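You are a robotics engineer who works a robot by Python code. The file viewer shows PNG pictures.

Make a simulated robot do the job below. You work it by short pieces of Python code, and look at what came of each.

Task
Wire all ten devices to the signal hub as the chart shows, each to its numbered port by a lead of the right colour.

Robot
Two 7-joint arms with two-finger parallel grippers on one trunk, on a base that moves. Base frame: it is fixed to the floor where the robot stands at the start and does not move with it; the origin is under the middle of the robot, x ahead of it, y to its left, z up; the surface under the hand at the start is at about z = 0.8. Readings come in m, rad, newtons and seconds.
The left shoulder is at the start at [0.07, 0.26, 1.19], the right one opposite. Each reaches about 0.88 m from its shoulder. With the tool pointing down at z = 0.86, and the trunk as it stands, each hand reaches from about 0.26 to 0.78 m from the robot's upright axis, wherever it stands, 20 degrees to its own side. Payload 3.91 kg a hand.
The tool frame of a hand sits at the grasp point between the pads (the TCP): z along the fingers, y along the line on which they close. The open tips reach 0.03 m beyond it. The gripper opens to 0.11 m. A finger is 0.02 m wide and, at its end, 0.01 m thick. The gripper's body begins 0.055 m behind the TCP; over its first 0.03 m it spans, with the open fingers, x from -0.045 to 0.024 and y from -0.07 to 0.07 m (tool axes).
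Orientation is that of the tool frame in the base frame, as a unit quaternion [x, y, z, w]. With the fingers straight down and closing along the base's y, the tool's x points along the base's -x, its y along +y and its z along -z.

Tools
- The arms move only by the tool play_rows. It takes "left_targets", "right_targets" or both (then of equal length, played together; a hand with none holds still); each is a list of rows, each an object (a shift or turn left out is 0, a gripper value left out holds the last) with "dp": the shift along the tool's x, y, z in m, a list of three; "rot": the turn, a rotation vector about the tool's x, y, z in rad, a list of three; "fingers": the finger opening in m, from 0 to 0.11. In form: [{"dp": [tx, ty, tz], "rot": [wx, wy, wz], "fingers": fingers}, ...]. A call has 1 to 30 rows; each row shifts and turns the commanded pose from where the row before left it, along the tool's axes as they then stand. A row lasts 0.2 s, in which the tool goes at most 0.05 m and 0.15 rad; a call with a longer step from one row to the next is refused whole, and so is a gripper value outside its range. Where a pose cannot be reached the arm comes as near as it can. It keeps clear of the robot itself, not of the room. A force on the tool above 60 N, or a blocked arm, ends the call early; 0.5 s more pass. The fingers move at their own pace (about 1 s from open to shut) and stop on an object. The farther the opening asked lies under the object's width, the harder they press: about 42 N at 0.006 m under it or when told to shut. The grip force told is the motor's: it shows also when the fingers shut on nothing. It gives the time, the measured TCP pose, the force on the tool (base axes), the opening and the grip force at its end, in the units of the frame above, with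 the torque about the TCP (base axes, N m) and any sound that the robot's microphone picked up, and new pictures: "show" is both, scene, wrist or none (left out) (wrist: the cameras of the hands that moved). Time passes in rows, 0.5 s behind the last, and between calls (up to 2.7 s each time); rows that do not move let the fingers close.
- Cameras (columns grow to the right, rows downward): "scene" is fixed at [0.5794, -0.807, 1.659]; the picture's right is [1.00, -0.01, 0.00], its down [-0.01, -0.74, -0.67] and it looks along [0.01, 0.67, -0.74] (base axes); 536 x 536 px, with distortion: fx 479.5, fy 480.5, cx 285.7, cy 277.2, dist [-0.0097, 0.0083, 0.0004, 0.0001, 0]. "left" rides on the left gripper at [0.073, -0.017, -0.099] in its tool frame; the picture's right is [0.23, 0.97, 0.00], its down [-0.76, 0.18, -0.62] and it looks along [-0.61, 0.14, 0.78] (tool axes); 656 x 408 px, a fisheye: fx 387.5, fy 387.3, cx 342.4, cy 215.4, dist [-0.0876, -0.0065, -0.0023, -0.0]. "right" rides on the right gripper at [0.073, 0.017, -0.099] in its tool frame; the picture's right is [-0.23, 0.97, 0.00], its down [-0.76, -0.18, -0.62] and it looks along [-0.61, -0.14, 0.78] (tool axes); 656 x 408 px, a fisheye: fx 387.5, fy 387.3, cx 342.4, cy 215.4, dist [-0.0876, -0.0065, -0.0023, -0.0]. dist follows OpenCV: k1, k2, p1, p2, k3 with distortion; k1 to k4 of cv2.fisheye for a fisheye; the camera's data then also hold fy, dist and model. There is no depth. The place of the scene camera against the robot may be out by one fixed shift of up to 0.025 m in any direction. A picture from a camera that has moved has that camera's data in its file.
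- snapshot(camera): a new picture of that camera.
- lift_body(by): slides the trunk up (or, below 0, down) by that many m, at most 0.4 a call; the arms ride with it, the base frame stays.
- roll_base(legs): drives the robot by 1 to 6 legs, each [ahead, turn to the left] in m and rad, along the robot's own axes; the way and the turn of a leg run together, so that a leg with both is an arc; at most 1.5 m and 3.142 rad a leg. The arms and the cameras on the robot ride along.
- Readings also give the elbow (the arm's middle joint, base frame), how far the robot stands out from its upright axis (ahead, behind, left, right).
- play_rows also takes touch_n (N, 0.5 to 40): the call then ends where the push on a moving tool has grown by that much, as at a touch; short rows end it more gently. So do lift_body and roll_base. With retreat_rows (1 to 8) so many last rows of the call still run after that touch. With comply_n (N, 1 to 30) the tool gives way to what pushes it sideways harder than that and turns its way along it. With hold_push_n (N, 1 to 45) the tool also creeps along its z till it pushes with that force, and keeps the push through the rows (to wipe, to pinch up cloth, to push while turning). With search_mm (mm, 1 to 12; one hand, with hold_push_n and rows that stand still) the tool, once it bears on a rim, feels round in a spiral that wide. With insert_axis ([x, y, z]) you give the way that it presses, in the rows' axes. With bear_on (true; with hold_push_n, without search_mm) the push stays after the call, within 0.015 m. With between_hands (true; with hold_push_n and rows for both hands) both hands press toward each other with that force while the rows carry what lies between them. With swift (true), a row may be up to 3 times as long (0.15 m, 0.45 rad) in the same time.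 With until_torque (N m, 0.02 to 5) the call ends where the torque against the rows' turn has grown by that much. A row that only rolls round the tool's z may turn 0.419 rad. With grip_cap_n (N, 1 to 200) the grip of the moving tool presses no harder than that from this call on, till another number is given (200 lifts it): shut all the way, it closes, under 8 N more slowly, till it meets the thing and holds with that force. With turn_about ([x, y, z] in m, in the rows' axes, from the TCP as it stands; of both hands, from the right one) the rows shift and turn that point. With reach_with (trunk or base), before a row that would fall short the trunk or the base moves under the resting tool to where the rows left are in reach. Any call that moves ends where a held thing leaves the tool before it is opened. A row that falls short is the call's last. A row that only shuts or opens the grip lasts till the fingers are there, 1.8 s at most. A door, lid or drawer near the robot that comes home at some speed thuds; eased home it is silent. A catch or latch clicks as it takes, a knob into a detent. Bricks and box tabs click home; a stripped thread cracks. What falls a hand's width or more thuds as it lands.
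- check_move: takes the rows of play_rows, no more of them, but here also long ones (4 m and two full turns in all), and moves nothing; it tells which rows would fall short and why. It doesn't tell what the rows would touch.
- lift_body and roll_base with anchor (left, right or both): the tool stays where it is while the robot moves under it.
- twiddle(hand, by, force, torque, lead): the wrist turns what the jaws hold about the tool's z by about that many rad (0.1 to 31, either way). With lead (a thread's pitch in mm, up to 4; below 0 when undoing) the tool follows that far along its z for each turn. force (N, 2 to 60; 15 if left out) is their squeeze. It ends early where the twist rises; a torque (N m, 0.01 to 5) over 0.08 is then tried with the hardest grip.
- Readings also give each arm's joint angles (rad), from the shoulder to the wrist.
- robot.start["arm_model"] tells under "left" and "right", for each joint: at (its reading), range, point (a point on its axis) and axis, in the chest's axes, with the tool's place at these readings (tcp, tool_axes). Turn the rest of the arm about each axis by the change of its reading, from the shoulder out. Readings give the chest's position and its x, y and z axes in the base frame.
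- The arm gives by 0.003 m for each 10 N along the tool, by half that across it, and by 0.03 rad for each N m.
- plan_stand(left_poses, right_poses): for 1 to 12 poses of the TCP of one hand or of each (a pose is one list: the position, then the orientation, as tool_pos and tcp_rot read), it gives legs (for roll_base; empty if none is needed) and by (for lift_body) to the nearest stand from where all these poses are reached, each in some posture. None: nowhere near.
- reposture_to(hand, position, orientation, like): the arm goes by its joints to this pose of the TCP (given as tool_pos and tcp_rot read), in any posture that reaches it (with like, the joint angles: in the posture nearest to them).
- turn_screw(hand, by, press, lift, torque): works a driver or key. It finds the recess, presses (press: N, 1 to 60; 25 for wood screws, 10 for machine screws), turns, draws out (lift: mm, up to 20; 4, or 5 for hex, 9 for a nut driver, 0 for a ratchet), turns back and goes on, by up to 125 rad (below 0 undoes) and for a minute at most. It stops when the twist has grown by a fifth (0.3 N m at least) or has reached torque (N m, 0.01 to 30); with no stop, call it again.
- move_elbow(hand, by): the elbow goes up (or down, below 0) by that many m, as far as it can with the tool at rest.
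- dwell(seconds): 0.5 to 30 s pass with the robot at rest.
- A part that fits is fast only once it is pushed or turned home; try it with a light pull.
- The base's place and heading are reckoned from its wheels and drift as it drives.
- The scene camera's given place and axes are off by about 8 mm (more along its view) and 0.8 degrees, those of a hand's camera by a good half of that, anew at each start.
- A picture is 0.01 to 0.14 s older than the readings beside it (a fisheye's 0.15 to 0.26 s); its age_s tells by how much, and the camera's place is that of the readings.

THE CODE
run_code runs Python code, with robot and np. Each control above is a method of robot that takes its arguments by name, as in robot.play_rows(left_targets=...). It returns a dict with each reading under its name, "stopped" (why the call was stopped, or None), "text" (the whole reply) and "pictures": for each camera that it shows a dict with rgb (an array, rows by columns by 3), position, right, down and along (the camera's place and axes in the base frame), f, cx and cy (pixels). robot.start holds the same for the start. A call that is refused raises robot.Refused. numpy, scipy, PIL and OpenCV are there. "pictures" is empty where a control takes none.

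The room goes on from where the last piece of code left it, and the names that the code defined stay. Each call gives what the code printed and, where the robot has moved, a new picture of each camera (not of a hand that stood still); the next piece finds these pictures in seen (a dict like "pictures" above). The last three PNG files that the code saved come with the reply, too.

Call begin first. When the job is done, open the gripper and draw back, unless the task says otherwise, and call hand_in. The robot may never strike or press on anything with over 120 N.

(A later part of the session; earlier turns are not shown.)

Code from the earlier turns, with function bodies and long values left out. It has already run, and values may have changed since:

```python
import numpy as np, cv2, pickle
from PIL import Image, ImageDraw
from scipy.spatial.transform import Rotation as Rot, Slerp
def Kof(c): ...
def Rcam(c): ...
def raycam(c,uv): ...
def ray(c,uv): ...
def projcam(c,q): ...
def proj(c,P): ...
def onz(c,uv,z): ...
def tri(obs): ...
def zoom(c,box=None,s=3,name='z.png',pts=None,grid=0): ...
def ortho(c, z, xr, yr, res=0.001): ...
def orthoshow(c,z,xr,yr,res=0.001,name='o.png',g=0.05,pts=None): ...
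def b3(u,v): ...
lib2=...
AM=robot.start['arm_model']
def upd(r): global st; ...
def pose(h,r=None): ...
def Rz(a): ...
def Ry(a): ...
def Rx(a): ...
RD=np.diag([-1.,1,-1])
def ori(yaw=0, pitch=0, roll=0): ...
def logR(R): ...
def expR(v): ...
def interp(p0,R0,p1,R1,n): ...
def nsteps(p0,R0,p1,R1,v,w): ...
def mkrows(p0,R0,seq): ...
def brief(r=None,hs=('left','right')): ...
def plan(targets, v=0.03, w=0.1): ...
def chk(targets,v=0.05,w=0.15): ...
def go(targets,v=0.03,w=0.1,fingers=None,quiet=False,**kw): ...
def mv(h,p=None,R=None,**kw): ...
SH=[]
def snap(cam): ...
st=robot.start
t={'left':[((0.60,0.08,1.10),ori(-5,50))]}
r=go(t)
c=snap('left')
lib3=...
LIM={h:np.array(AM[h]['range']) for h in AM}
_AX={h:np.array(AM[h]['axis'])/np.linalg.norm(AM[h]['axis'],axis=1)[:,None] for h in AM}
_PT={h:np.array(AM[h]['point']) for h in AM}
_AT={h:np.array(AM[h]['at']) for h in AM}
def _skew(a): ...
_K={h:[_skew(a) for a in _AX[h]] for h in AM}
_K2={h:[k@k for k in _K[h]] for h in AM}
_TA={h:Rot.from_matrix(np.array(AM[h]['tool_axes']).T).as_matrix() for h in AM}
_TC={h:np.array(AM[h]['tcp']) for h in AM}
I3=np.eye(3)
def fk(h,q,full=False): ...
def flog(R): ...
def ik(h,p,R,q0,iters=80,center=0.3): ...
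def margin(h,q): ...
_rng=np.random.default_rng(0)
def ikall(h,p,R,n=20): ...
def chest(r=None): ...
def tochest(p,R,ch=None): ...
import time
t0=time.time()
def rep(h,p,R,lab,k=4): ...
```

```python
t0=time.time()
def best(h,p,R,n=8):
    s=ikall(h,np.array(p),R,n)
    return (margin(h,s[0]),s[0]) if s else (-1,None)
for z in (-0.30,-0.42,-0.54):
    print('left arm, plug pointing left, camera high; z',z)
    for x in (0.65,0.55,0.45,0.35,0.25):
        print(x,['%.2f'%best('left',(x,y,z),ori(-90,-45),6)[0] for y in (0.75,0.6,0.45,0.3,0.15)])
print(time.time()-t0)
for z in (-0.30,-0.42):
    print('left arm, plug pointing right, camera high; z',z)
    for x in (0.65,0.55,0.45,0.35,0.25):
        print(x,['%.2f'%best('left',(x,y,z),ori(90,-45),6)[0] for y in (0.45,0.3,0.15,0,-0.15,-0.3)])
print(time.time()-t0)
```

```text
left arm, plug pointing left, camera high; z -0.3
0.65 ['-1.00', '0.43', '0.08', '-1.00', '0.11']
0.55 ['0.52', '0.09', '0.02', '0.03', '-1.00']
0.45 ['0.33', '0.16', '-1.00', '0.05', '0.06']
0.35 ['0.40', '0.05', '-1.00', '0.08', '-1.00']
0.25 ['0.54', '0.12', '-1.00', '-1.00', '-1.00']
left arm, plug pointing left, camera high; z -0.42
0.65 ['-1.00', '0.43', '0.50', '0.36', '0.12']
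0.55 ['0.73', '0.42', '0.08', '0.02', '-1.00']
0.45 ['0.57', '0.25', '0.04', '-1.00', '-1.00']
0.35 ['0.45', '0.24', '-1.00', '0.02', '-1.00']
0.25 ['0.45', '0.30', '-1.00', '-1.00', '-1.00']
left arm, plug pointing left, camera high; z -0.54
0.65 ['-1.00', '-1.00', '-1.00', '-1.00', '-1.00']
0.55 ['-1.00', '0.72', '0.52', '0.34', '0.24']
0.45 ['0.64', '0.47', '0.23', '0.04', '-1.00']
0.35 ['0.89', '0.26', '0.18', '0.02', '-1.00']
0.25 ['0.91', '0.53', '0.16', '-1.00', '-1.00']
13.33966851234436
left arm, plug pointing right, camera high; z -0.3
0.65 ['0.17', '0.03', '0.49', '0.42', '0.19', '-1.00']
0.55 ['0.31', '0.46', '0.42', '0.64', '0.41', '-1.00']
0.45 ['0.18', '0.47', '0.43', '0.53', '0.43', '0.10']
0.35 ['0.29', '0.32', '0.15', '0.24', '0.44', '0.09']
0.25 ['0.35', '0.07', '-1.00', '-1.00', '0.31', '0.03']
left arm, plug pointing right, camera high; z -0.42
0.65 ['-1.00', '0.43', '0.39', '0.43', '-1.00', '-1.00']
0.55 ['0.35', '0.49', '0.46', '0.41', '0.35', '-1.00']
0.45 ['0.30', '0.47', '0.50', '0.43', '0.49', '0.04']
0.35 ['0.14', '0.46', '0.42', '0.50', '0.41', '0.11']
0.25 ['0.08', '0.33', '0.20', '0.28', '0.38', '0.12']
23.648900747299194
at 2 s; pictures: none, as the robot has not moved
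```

```python
t={'right':[((0.22,-0.50,1.0),ori(35,15))]}
print(chk(t))
t2={'left':[((0.50,0.25,1.12),ori(-10,5))]}
print(chk(t2))
go(t2)
if 'every row' in chk(t): go(t)
```

```text
right hand would fall short: row 4, 5, 6, 7 (row 4: joint 3, 4 at its end (1 is at the shoulder); short by 0.011 m and 0.017 rad; another posture of the arm reaches the last pose; with reach_with the robot looks for a place from which the rows are in reach)
every row is in reach
left at [0.5    0.2523 1.1203] err 2.3 mm 0.4 deg F [0.2, -0.4, 0.2] q [ 2.33  0.58 -2.07  1.92 -1.26  0.49  2.69]
at 3 s; pictures: scene, left
```

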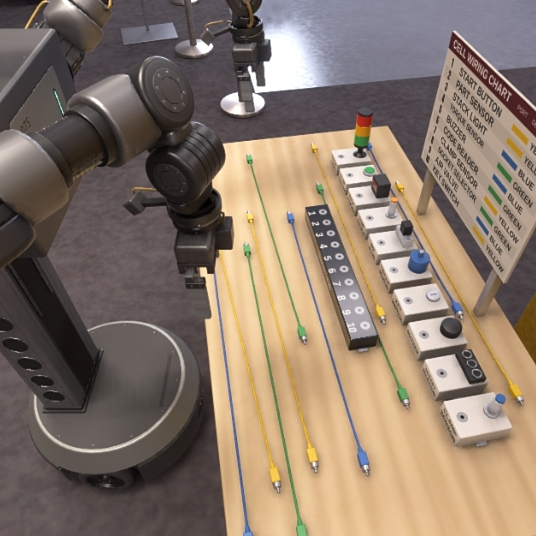

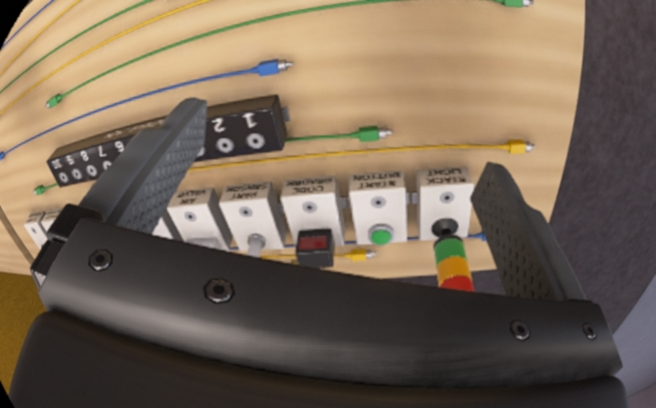

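```python
c=snap('left')
for p,R in [((0.28,-0.62,1.0),ori(45,10)),((0.25,-0.68,1.02),ori(40,10)),((0.3,-0.6,1.0),ori(30,10))]:
    t={'right':[(p,R)]}
    s=chk(t); print(p,s)
    if 'every row' in s:
        go(t); break
c=snap('right'); zoom(c['rgb'][::-1,::-1],None,2,'r.png')
```

```text
(0.28, -0.62, 1.0) right hand would fall short: row 5, 6, 7, 8 (row 5: joint 3, 5 at its end (1 is at the shoulder); short by 0.041 m and 0.087 rad; another posture of the arm reaches the last pose; with reach_with the robot looks for a place from which the rows are in reach)
(0.25, -0.68, 1.02) right hand would fall short: row 4, 5, 6, 7, 8, 9 (row 4: joint 3, 5 at its end (1 is at the shoulder); short by 0.007 m and 0.017 rad; another posture of the arm reaches the last pose; with reach_with the robot looks for a place from which the rows are in reach)
(0.3, -0.6, 1.0) right hand would fall short: row 5, 6, 7 (row 5: joint 3, 5 at its end (1 is at the shoulder); short by 0.053 m and 0.087 rad; another posture of the arm reaches the last pose; with reach_with the robot looks for a place from which the rows are in reach)
at 3 s; pictures: scene, r.png
```

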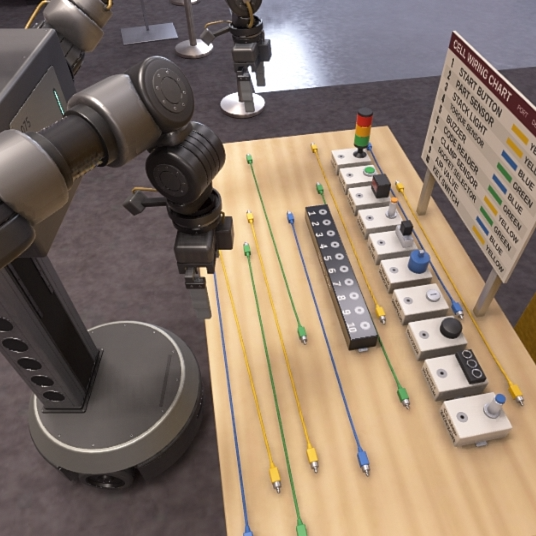

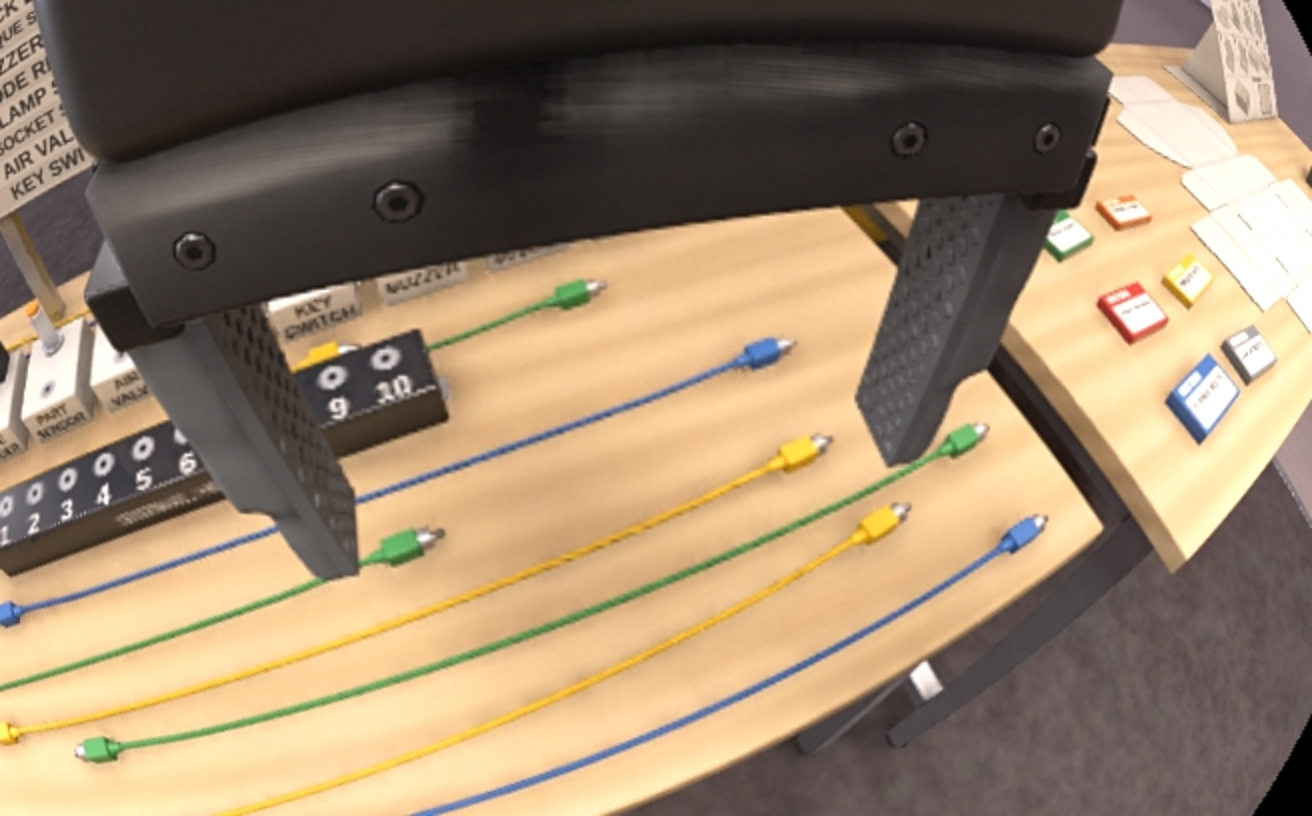

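```python
def qnow(h): return np.array(st[h+'_joint angles'])
def sols(h,p,R,n=16,ch=None):
    pc,Rc=tochest(p,R,ch)
    s=ikall(h,pc,Rc,n)
    q,e=ik(h,pc,Rc,qnow(h))
    if e<1e-3: s=[q]+s
    return s
def showsols(h,p,R,n=16,k=6):
    s=sols(h,p,R,n); cp,cR=chest()
    for q in s[:k]: print('  m=%.2f d=%.2f'%(margin(h,q),np.abs(q-qnow(h)).max()),np.round(q,2),'elb',np.round(cR@fk(h,q,True)[2][3]+cp,2))
    return s
def quat(R): return [float(x) for x in Rot.from_matrix(R).as_quat()]
def repost(h,p,R,q=None):
    kw={} if q is None else {'like':[float(x) for x in q]}
    r=upd(robot.reposture_to(hand=h,position=[float(x) for x in p],orientation=quat(R),**kw))
    brief(r,(h,)); return r
s=showsols('right',(0.28,-0.68,0.98),ori(50,15))
```

```text
m=0.40 d=2.11 [ 0.54  1.95 -0.88  1.67 -1.06  0.51  0.66] elb [ 0.03 -0.62  1.3 ]
  m=0.45 d=3.80 [2.33 0.7  1.83 1.68 1.02 0.52 1.47] elb [ 0.27 -0.53  1.37]
  m=0.39 d=2.11 [ 0.55  1.95 -0.89  1.67 -1.07  0.5   0.66] elb [ 0.03 -0.62  1.3 ]
  m=0.30 d=2.49 [-0.17  2.27 -1.    1.75 -0.05  0.66  1.05] elb [ 0.12 -0.57  1.41]
at 3 s; pictures: none, as the robot has not moved
```

```python
r=upd(robot.lift_body(by=0.12)); print(r['text'])
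p,R=(0.26,-0.62,0.98),ori(50,15)
s=showsols('right',p,R)
print(chk({'right':[(p,R)]}))
```

```text
time: 5.4
left_tool_pos: [0.5012, 0.2519, 1.2391]
left_tcp_rot: [0.086, 0.995, -0.006, 0.044]
left_force: [-0.2, -0.2, 0.7]
left_torque: [-0.02, -0.01, 0.03]
left_finger_gap: 0.11
left_finger_force: 0.0
left_joint angles: [2.337, 0.574, -2.077, 1.927, -1.255, 0.492, 2.69]
left_elbow: [0.3191, 0.4413, 1.5308]
right_tool_pos: [0.4536, -0.3108, 1.2392]
right_tcp_rot: [0.0, 1.0, 0.0, 0.0]
right_force: [-1.1, 0.4, 0.7]
right_torque: [0.04, 0.02, 0.01]
right_finger_gap: 0.1103
right_finger_force: 0.1
right_joint angles: [2.32, 0.749, -1.972, 2.03, -1.461, 0.534, 2.772]
right_elbow: [0.2977, -0.4973, 1.501]
trunk travel left (down, up): [-0.82, 0.12]
robot x, y, heading: [0.0005, -0.0027, -0.0]
stands out: [0.543, 0.284, 0.52, 0.573]
chest position: [0.0008, -0.0004, 1.3095]
chest axes: [[1.0, 0.0, -0.0005], [0.0, 1.0, 0.0], [0.0005, 0.0, 1.0]]
  m=0.36 d=2.08 [ 1.49  1.85 -1.79  1.85 -1.11  0.14  0.69] elb [-0.01 -0.63  1.31]
  m=0.46 d=4.03 [2.   0.74 2.05 1.86 1.   0.17 1.31] elb [ 0.31 -0.54  1.4 ]
  m=0.41 d=2.07 [ 1.36  1.85 -1.72  1.86 -1.05  0.16  0.71] elb [-0.   -0.63  1.32]
  m=0.03 d=3.34 [-1.02  1.21  1.03  1.81 -1.44  0.03  0.62] elb [-0.01 -0.62  1.24]
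right hand would fall short: row 6, 7, 8, 9 (row 6: joint 3, 5 at its end (1 is at the shoulder); short by 0.051 m and 0.105 rad; another posture of the arm reaches the last pose; with reach_with the robot looks for a place from which the rows are in reach)
at 5 s; pictures: scene, right, left
```

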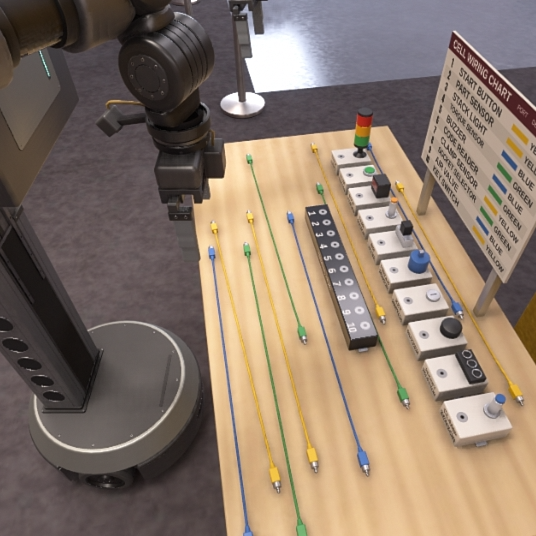

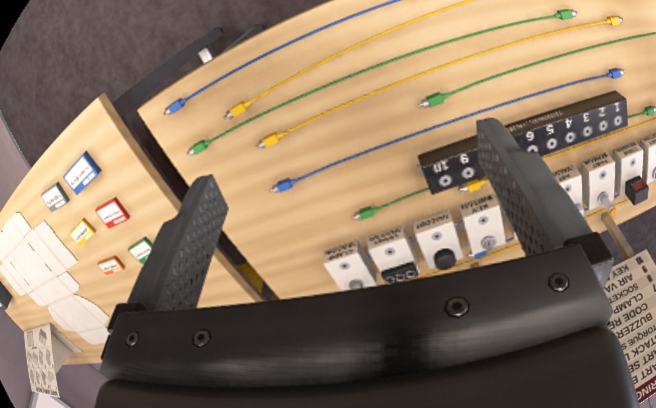

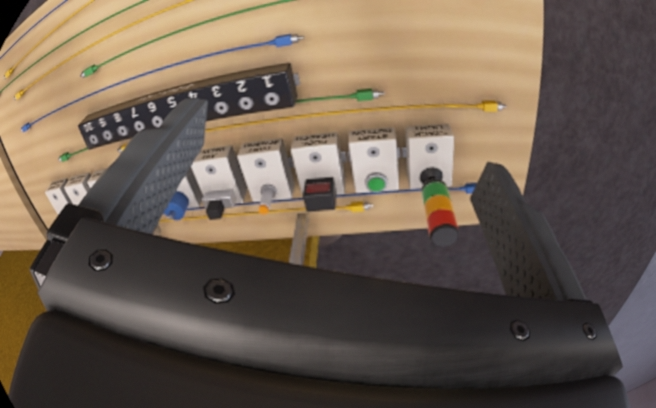

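```python
S1=snap('scene'); L1=snap('left'); R1=snap('right')
p,R=(0.24,-0.60,0.98),ori(50,15)
s=sols('right',p,R)
repost('right',p,R,s[0])
c=snap('right'); zoom(c['rgb'][::-1,::-1],None,2,'r.png')
```

```text
right p [ 0.24   -0.6     0.9799] F [0.6, 1.1, 0.6] T [0.01, 0.05, 0.03] gap 0.1103 0.1 q [ 1.51  1.91 -1.84  1.95 -1.09  0.1   0.72]
at 8 s; pictures: scene, right, r.png
```

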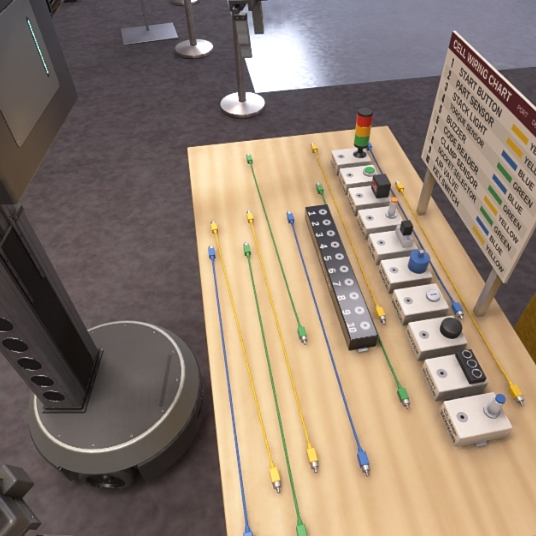

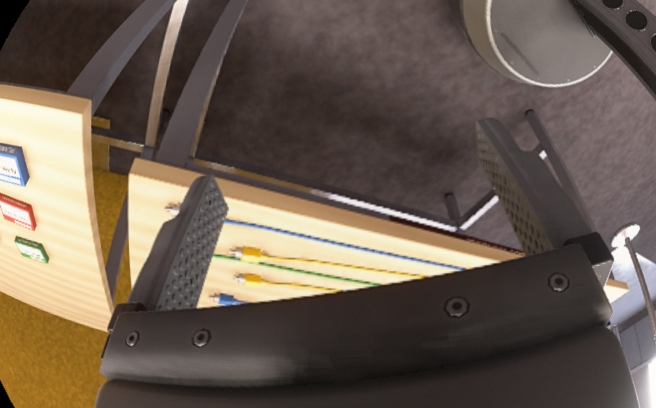

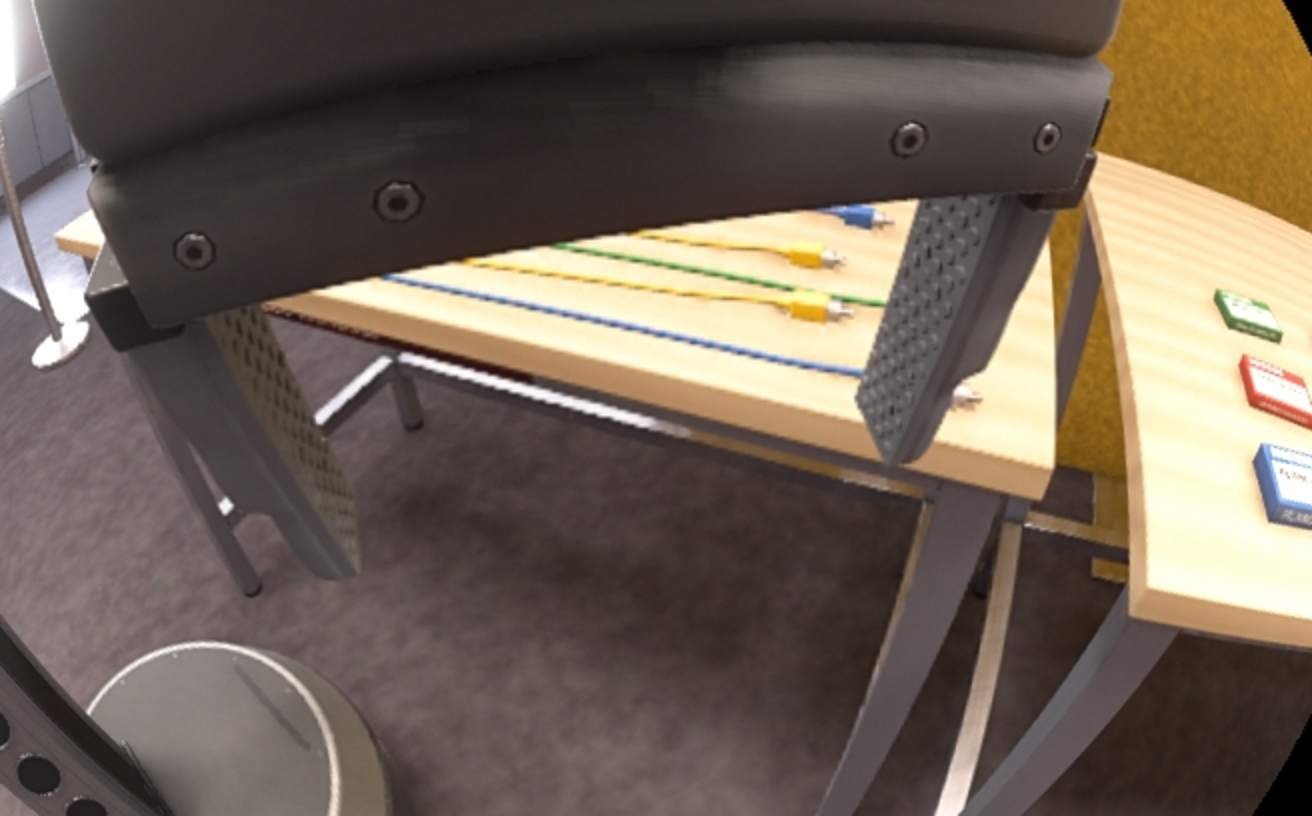

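```python
S2=snap('scene')
t={'right':[((0.28,-0.55,1.05),ori(45,10)),((0.46,-0.32,1.10),ori(25,10))]}
s=chk(t); print(s)
if 'every row' in s:
    go(t)
    r=upd(robot.roll_base(legs=[[0,np.radians(-30)],[0.22,0],[0,np.radians(40.3)]])); print(r['text'])
```

```text
every row is in reach
right at [ 0.4584 -0.3192  1.0979] err 2.8 mm 0.4 deg F [-0.2, 0.5, 1.0] q [ 1.96  0.92 -1.94  2.2  -1.27  0.03  2.4 ]
time: 17.0
left_tool_pos: [0.632, 0.2285, 1.2406]
left_tcp_rot: [-0.001, 0.999, -0.002, 0.044]
left_force: [-0.3, -0.1, 0.3]
left_torque: [-0.01, -0.01, 0.03]
left_finger_gap: 0.11
left_finger_force: 0.1
left_joint angles: [2.328, 0.576, -2.072, 1.929, -1.257, 0.485, 2.691]
left_elbow: [0.4218, 0.3828, 1.53]
right_tool_pos: [0.6917, -0.3412, 1.0991]
right_tcp_rot: [-0.303, 0.949, 0.026, 0.084]
right_force: [-0.2, 0.4, -0.5]
right_torque: [0.02, 0.02, -0.01]
right_finger_gap: 0.1103
right_finger_force: 0.1
right_joint angles: [1.958, 0.916, -1.939, 2.201, -1.271, 0.026, 2.396]
right_elbow: [0.5839, -0.5894, 1.3995]
trunk travel left (down, up): [-0.823, 0.117]
robot x, y, heading: [0.1782, -0.1071, 0.176]
stands out: [0.543, 0.284, 0.519, 0.618]
chest position: [0.1833, -0.1071, 1.3132]
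chest axes: [[0.9847, 0.1744, -0.0001], [-0.1744, 0.9847, 0.0008], [0.0003, -0.0008, 1.0]]
at 17 s; pictures: scene, right, left
```

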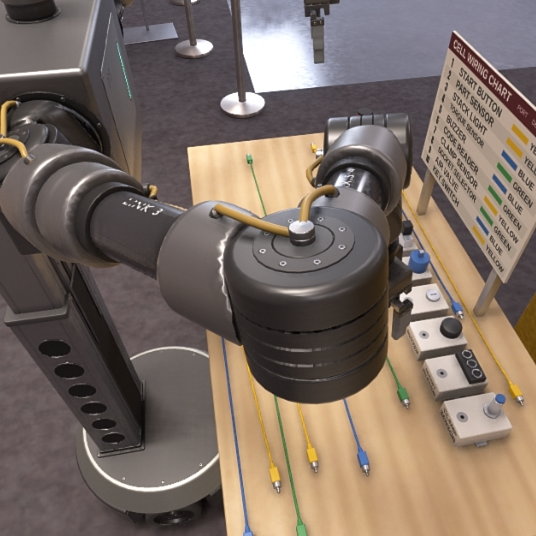

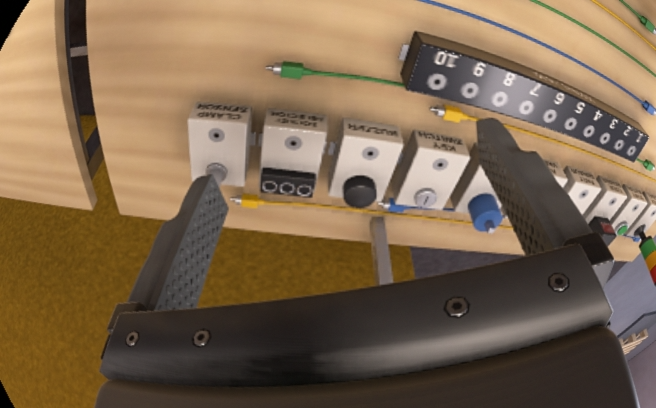

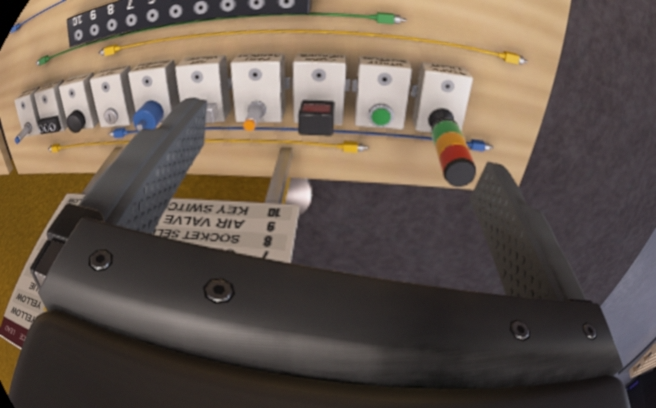

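```python
lib4=r'''
def pose(h,r=None):
    r=r or st
    return WR@np.array(r[h+'_tool_pos'],float)+Wt,WR@Rot.from_quat(r[h+'_tcp_rot']).as_matrix()
def chest(r=None):
    r=r or st
    return WR@np.array(r['chest position'])+Wt,WR@Rot.from_matrix(np.array(r['chest axes']).T).as_matrix()
def repost(h,p,R,q=None):
    kw={} if q is None else {'like':[float(x) for x in q]}
    r=upd(robot.reposture_to(hand=h,position=[float(x) for x in WR.T@(np.asarray(p)-Wt)],orientation=quat(WR.T@R),**kw))
    brief(r,(h,)); return r
def brief(r=None,hs=('left','right')):
    r=r or st
    for h in hs:
        print(h,'p',pose(h,r)[0],'F',np.round(WR@r[h+'_force'],1),'T',r[h+'_torque'],'gap',r[h+'_finger_gap'],r[h+'_finger_force'],'q',np.round(r[h+'_joint angles'],2))
    if r.get('stopped'): print('STOPPED',r['stopped'])
def setcam(c,p,R):
    c['position']=p; c['right'],c['down'],c['along']=R[:,0],R[:,1],R[:,2]; return c
def snap(cam):
    r=robot.snapshot(camera=cam); c=dict(r['pictures'][cam])
    c['p0']=np.array(c['position']); c['R0']=Rot.from_matrix(Rcam(c)).as_matrix(); c['W']=(WR.copy(),Wt.copy())
    c['cam']=cam; c['id']=len(SH); SH.append(c)
    if cam!='scene':
        c['tp'],c['tR']=pose(cam); c['gap']=st[cam+'_finger_gap']; c['q']=st[cam+'_joint angles']
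    return recam(c)
def recam(c):
    cam=c['cam']
    if cam=='scene':
        if 'scene' in HE: setcam(c,*HE['scene'])
        else: setcam(c,WR@c['p0']+Wt,WR@c['R0'])
    else:
        hp,hR=HE[cam]; setcam(c,c['tp']+c['tR']@hp,c['tR']@hR)
    return c
'''
open('lib4.py','w').write(lib4); exec(lib4)
WR=Rz(-10.1); Wt=np.zeros(3)
HE={}
for h in ('left','right'):
    a=[]
    for r in (robot.start,st):
        c=r['pictures'].get(h) or seen[h]
        p=np.array(r[h+'_tool_pos']); R=Rot.from_quat(r[h+'_tcp_rot']).as_matrix()
        a.append((R.T@(c['position']-p),R.T@Rcam(c))); print(h,a[-1][0],a[-1][1].T.ravel())
    HE[h]=(a[0][0],Rot.from_matrix(a[0][1]).as_matrix())
HE0={h:HE[h] for h in HE}
brief(); print(chest()[0])
CAL=[snap('left'),snap('right')]
views=[((0.62,0.10,1.08),ori(-20,0)),((0.64,0.0,1.02),ori(-20,0)),((0.68,0.05,0.99),ori(-45,0)),((0.66,0.12,1.02),ori(-70,10)),((0.66,0.08,1.0),ori(-40,30)),((0.64,-0.05,0.97),ori(-25,35)),((0.70,-0.08,1.02),ori(-20,-15)),((0.74,0.05,1.02),ori(-50,-25))]
for p,R in views:
    t={'left':[(p,R)]}; s=chk(t)
    if 'every row' not in s: print('skip',p,s); continue
    go(t); CAL.append(snap('left'))
def sheet(cs,name='s.png',ncol=3):
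    ims=[c['rgb'] if isinstance(c,dict) else np.asarray(c) for c in cs]
    while len(ims)%ncol: ims.append(np.zeros_like(ims[0]))
    Image.fromarray(np.vstack([np.hstack(ims[i:i+ncol]) for i in range(0,len(ims),ncol)])).save(name)
sheet(CAL[2:])
```

```text
left [ 0.0719 -0.0164 -0.0997] [ 0.2284  0.9735 -0.0014 -0.7616  0.1777 -0.6233 -0.6065  0.1435  0.782 ]
left [ 0.0712 -0.0169 -0.1004] [ 0.2288  0.9734 -0.0004 -0.7612  0.1785 -0.6234 -0.6068  0.1429  0.7818]
right [ 0.0736  0.0177 -0.0985] [-0.228   0.9737  0.0013 -0.7636 -0.1781 -0.6205 -0.6039 -0.1425  0.7842]
right [ 0.0738  0.0186 -0.0992] [-0.2276  0.9737 -0.0004 -0.7619 -0.1782 -0.6227 -0.6065 -0.1414  0.7825]
left p [0.6623 0.1141 1.2406] F [-0.3 -0.   0.3] T [-0.01, -0.01, 0.03] gap 0.11 0.1 q [ 2.33  0.58 -2.07  1.93 -1.26  0.48  2.69]
right p [ 0.6211 -0.4572  1.0991] F [-0.1  0.4 -0.5] T [0.02, 0.02, -0.01] gap 0.1103 0.1 q [ 1.96  0.92 -1.94  2.2  -1.27  0.03  2.4 ]
[ 0.1617 -0.1376  1.3132]
left at [0.6209 0.0984 1.0818] err 2.5 mm 0.3 deg F [0.2, 0.0, 0.2] q [ 2.03  0.55 -2.14  2.1  -1.11  0.18  2.71]
left at [0.6408 0.0041 1.0178] err 4.7 mm 0.4 deg F [-0.8, -0.1, -0.5] q [ 1.84  0.29 -2.11  1.91 -1.05  0.09  2.8 ]
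left at [0.6796 0.0463 0.991 ] err 3.8 mm 0.6 deg F [0.0, 0.3, 0.1] q [ 1.81  0.35 -2.21  1.76 -0.98  0.12  2.16]
left at [0.659  0.1189 1.0199] err 1.5 mm 0.3 deg F [-0.1, 0.8, 0.8] q [ 1.87  0.68 -2.19  1.96 -0.92  0.05  1.59]
left at [0.6597 0.0813 1.0013] err 1.8 mm 0.4 deg F [0.3, 0.3, 1.0] q [ 1.7   0.8  -2.11  2.14 -0.68 -0.42  2.03]
left at [ 0.6382 -0.0491  0.9699] err 2.0 mm 0.5 deg F [0.2, 0.5, 0.2] q [ 1.61  0.31 -2.1   2.16 -0.9  -0.84  2.81]
left at [ 0.7028 -0.0795  1.0195] err 2.8 mm 0.3 deg F [0.1, 0.0, 0.0] q [ 1.74 -0.09 -2.13  1.16 -1.29  0.58  2.43]
left at [0.7396 0.0495 1.0207] err 1.0 mm 0.2 deg F [0.3, -0.3, -0.2] q [ 1.8  -0.12 -2.55  1.06 -1.26  0.78  1.69]
at 31 s; pictures: scene, left, s.png
```

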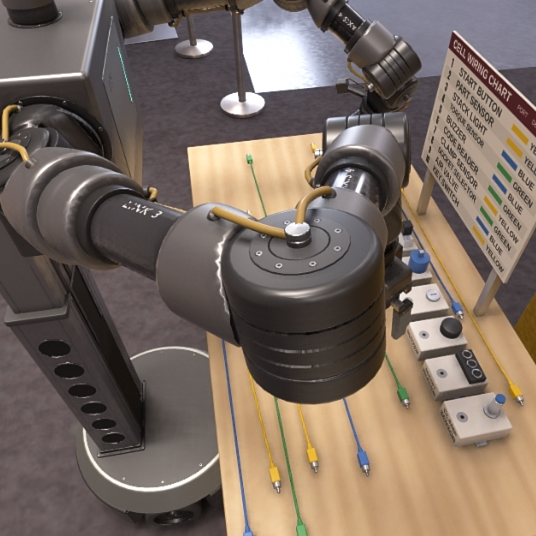

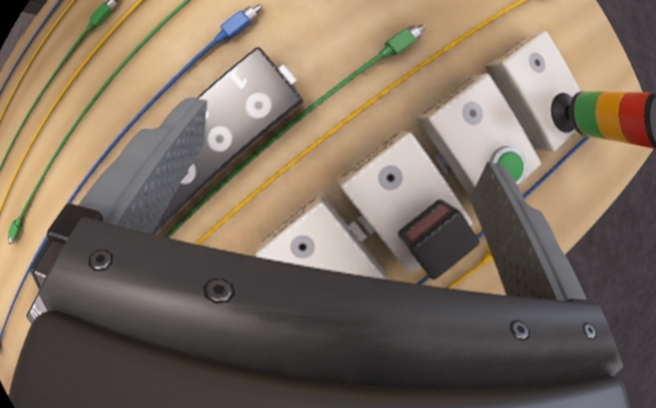

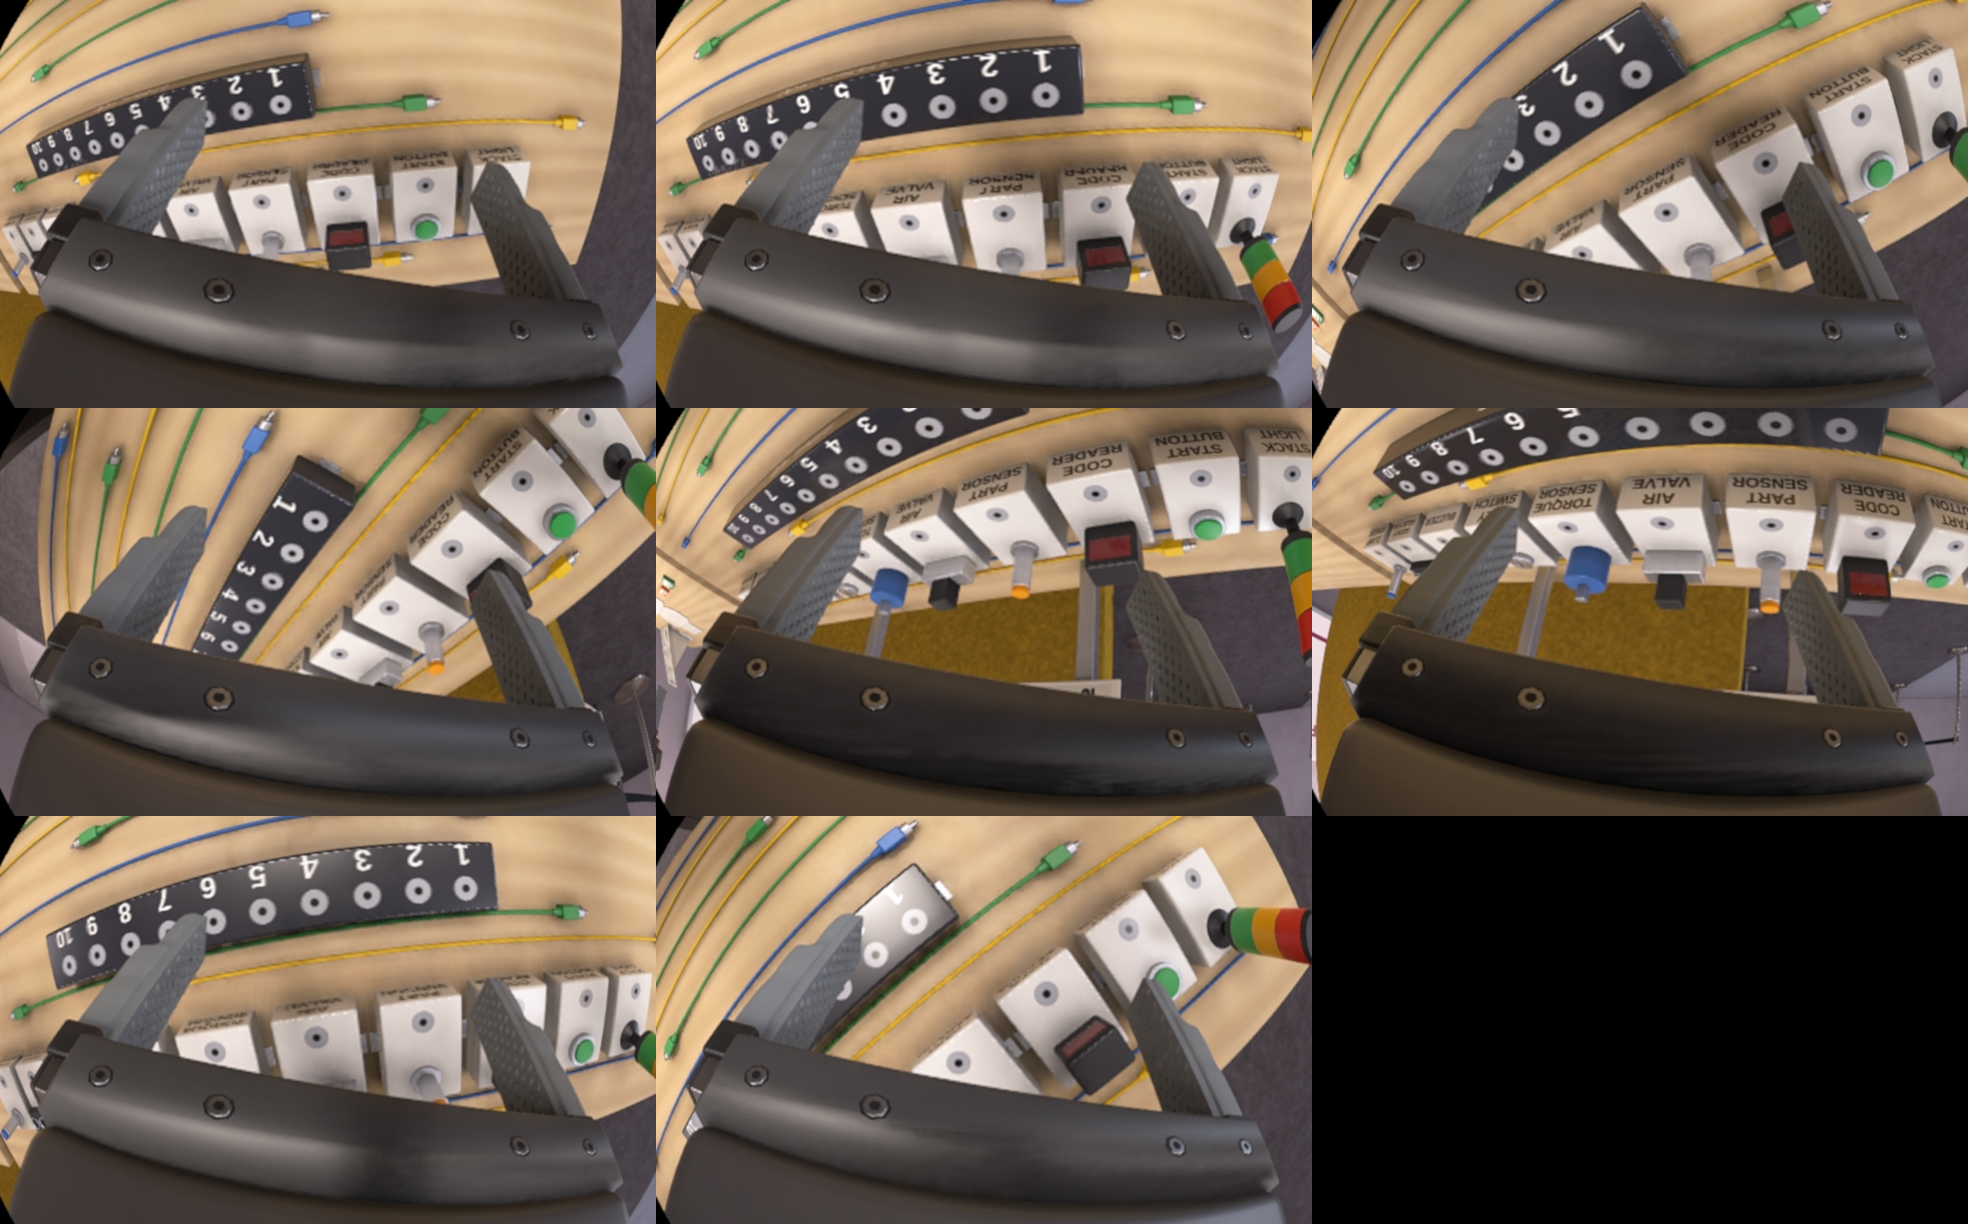

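```python
t={'left':[((0.62,0.15,1.08),ori(-30,5))]}; print(chk(t)); go(t)
views=[((0.62,-0.38,1.08),ori(20,0)),((0.64,-0.28,1.02),ori(20,0)),((0.68,-0.33,0.99),ori(45,0)),((0.66,-0.40,1.02),ori(70,10)),((0.66,-0.36,1.0),ori(40,30)),((0.64,-0.23,0.97),ori(25,35)),((0.70,-0.20,1.02),ori(20,-15)),((0.74,-0.33,1.02),ori(50,-25)),((0.74,-0.46,0.98),ori(15,0)),((0.72,-0.5,0.95),ori(15,30))]
n0=len(CAL)
for p,R in views:
    t={'right':[(p,R)]}; s=chk(t)
    if 'every row' not in s: print('skip',p,s); continue
    go(t); CAL.append(snap('right'))
sheet(CAL[n0:])
for i in range(3):
    r=upd(robot.play_rows(right_targets=[{}])); print(pose('right')[0],r['right_tcp_rot'],snap('right')['p0'],r['right_joint angles'])
```

```text
every row is in reach
left at [0.6185 0.1505 1.0792] err 1.8 mm 0.3 deg F [-0.3, 0.2, 0.4] q [ 2.04  0.75 -2.14  2.17 -1.13  0.08  2.41]
right at [ 0.6208 -0.3787  1.0793] err 1.7 mm 0.3 deg F [-0.4, 0.3, -0.7] q [ 1.94  0.61 -1.98  2.1  -1.26  0.16  2.67]
right at [ 0.6417 -0.2824  1.0204] err 3.0 mm 0.2 deg F [0.2, -0.1, -0.1] q [ 1.78  0.34 -1.97  1.91 -1.2   0.08  2.77]
right at [ 0.6785 -0.3286  0.9899] err 2.1 mm 0.5 deg F [-0.9, 0.1, 0.2] q [ 1.75  0.4  -2.08  1.77 -1.11  0.08  2.12]
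right at [ 0.6604 -0.3981  1.0215] err 2.5 mm 0.2 deg F [0.6, 0.0, 0.8] q [ 1.86  0.71 -2.13  1.96 -0.98  0.07  1.56]
right at [ 0.6591 -0.3605  0.9988] err 1.6 mm 0.3 deg F [0.9, -0.5, 0.0] q [ 1.69  0.83 -2.06  2.15 -0.72 -0.4   2.02]
right at [ 0.6405 -0.2314  0.9693] err 1.7 mm 0.4 deg F [0.6, 0.1, 0.0] q [ 1.6   0.34 -2.06  2.17 -0.94 -0.84  2.79]
right at [ 0.6999 -0.1977  1.0199] err 2.3 mm 0.3 deg F [0.3, -0.2, -0.6] q [ 1.74 -0.08 -2.12  1.18 -1.29  0.57  2.43]
right at [ 0.7397 -0.3323  1.0192] err 2.4 mm 0.3 deg F [0.0, -0.6, -0.4] q [ 1.8  -0.09 -2.54  1.08 -1.25  0.76  1.69]
right at [ 0.7401 -0.4605  0.9834] err 3.4 mm 0.6 deg F [0.5, -0.4, 0.1] q [ 1.74  0.58 -2.15  1.48 -1.09  0.18  2.22]
right at [ 0.7191 -0.5002  0.9506] err 1.1 mm 0.5 deg F [-0.1, -0.2, -0.8] q [ 1.59  0.98 -2.11  1.86 -0.6  -0.39  2.02]
[ 0.7188 -0.5005  0.9506] [-0.212, 0.943, 0.057, 0.249] [ 0.6861 -0.3985  1.0007] [1.593, 0.981, -2.11, 1.857, -0.6, -0.386, 2.023]
[ 0.719  -0.5003  0.9506] [-0.212, 0.943, 0.057, 0.249] [ 0.6863 -0.3984  1.0007] [1.593, 0.981, -2.11, 1.857, -0.6, -0.386, 2.023]
[ 0.7189 -0.5004  0.9507] [-0.212, 0.943, 0.057, 0.249] [ 0.6863 -0.3984  1.0008] [1.595, 0.981, -2.11, 1.857, -0.6, -0.386, 2.023]
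at 52 s; pictures: scene, right, left, s.png
```

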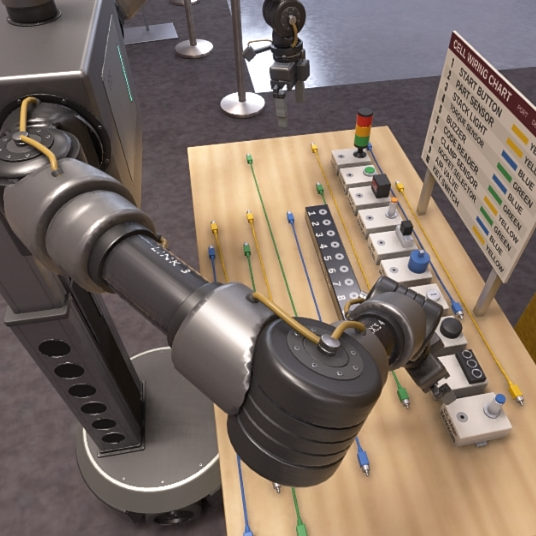

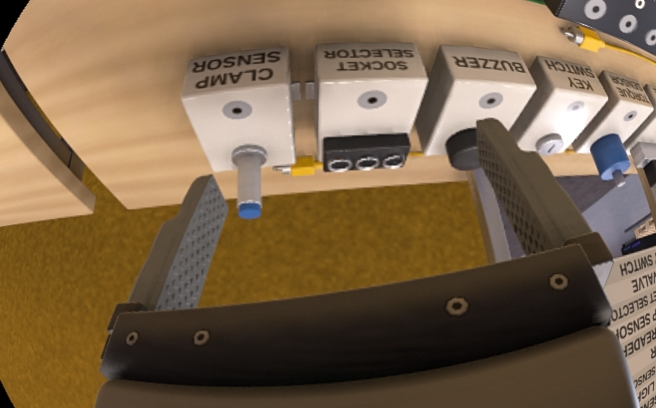

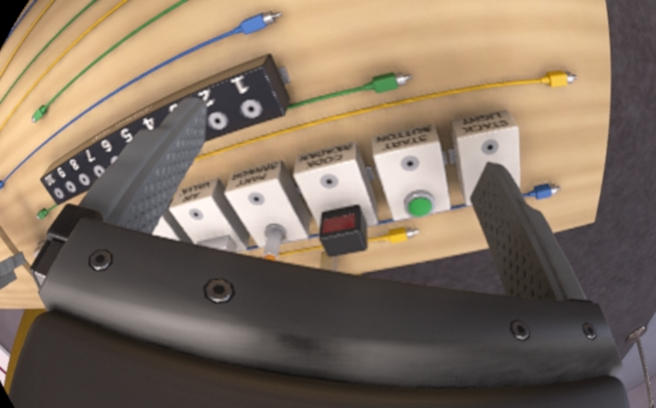

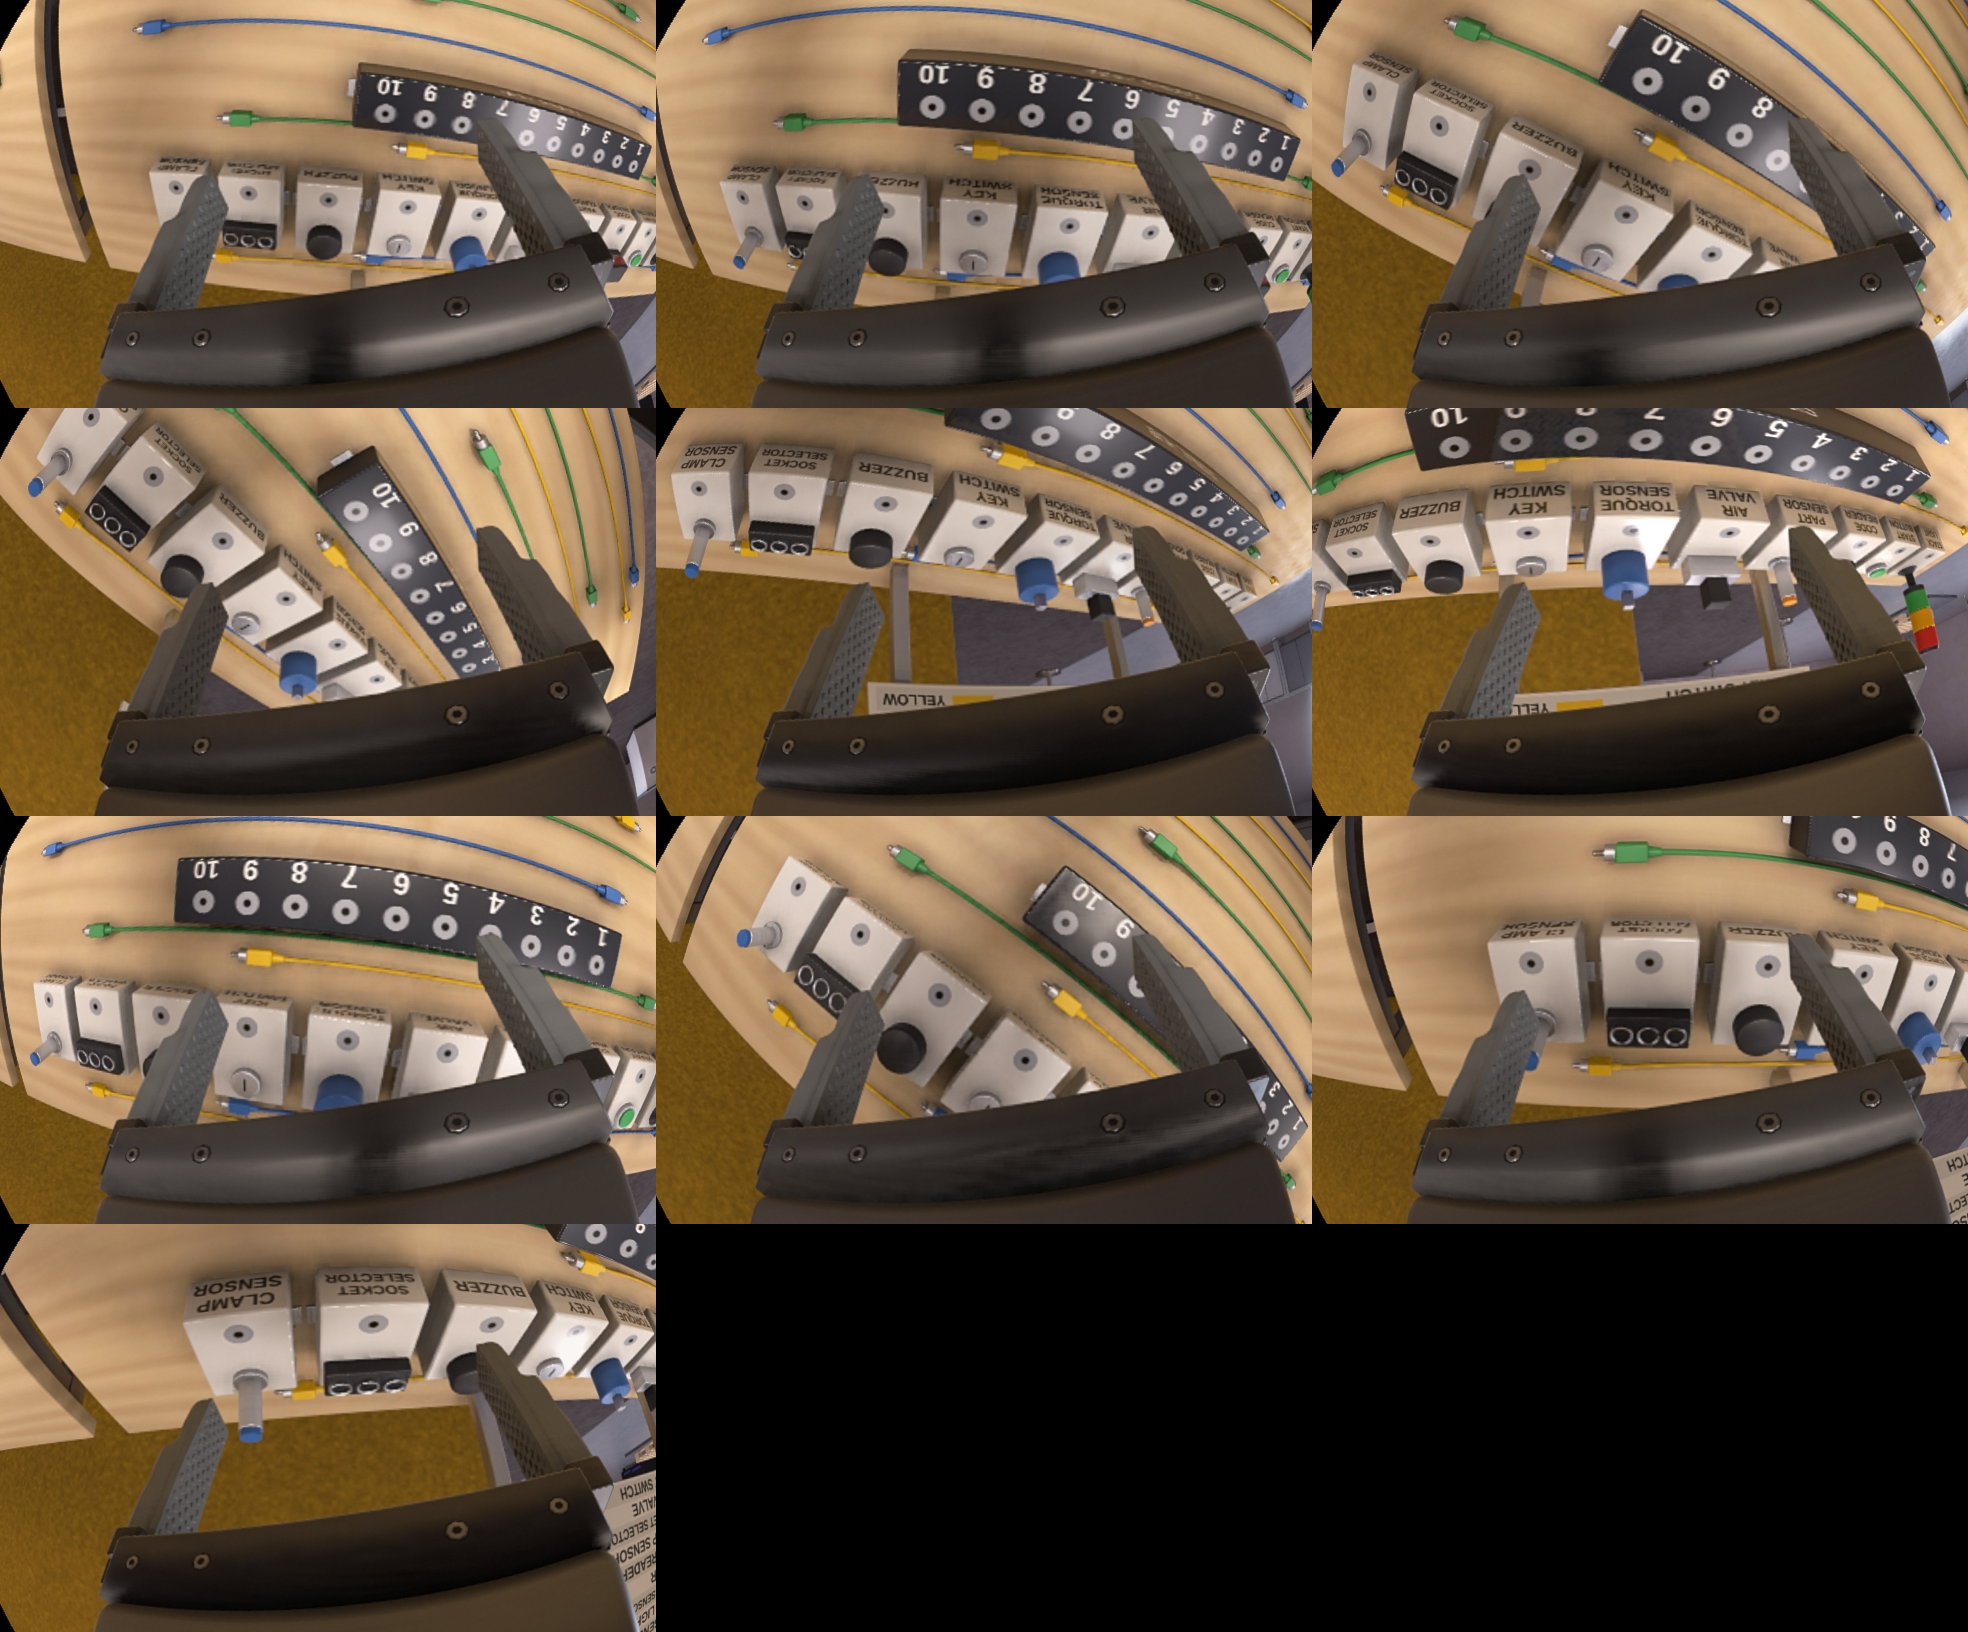

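```python
# rough positions by hand triangulation
cL=CAL[3]; cR=CAL[10+1]
print([ (i,c['cam'],np.round(c['tp'],2)) for i,c in enumerate(CAL)])
P1=tri([(CAL[2],(280,104)),(CAL[3],(1045-656,96)),(CAL[8],(465,888-816))]); print(P1)
P10=tri([(CAL[10],(385,113)),(CAL[11],(932-656,107)),(CAL[16],(203,902-816))]); print(P10)
D1=tri([(CAL[4],(1935-1312,78)),(CAL[9],(537,63)),(CAL[0],(447,80))]); print(D1)
D10=tri([(CAL[19],(238,110)),(CAL[18],(1531-1312,963-816)),(CAL[17],(798-656,887-816))]); print(D10)
orthoshow(CAL[16],0.84,(0.62,0.9),(-0.4,-0.05),0.0003,'o.png')
```

```text
[(0, 'left', array([0.66, 0.11, 1.24])), (1, 'right', array([ 0.62, -0.46,  1.1 ])), (2, 'left', array([0.62, 0.1 , 1.08])), (3, 'left', array([0.64, 0.  , 1.02])), (4, 'left', array([0.68, 0.05, 0.99])), (5, 'left', array([0.66, 0.12, 1.02])), (6, 'left', array([0.66, 0.08, 1.  ])), (7, 'left', array([ 0.64, -0.05,  0.97])), (8, 'left', array([ 0.7 , -0.08,  1.02])), (9, 'left', array([0.74, 0.05, 1.02])), (10, 'right', array([ 0.62, -0.38,  1.08])), (11, 'right', array([ 0.64, -0.28,  1.02])), (12, 'right', array([ 0.68, -0.33,  0.99])), (13, 'right', array([ 0.66, -0.4 ,  1.02])), (14, 'right', array([ 0.66, -0.36,  1.  ])), (15, 'right', array([ 0.64, -0.23,  0.97])), (16, 'right', array([ 0.7 , -0.2 ,  1.02])), (17, 'right', array([ 0.74, -0.33,  1.02])), (18, 'right', array([ 0.74, -0.46,  0.98])), (19, 'right', array([ 0.72, -0.5 ,  0.95]))]
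(array([0.6771, 0.0353, 0.8391]), [1.5367205753334647, 1.5582063502177304, 1.6926939686990476])
(array([ 0.6858, -0.3299,  0.8328]), [0.3946641526404307, 1.7201600083688484, 2.05172156491302])
(array([0.7829, 0.2594, 0.8434]), [2.0966201901086006, 6.913195075727332, 5.522973391552994])
(array([ 0.7963, -0.5492,  0.8404]), [1.8926587702505706, 1.2791497391252293, 1.4904038704793896])
at 52 s; pictures: o.png
```

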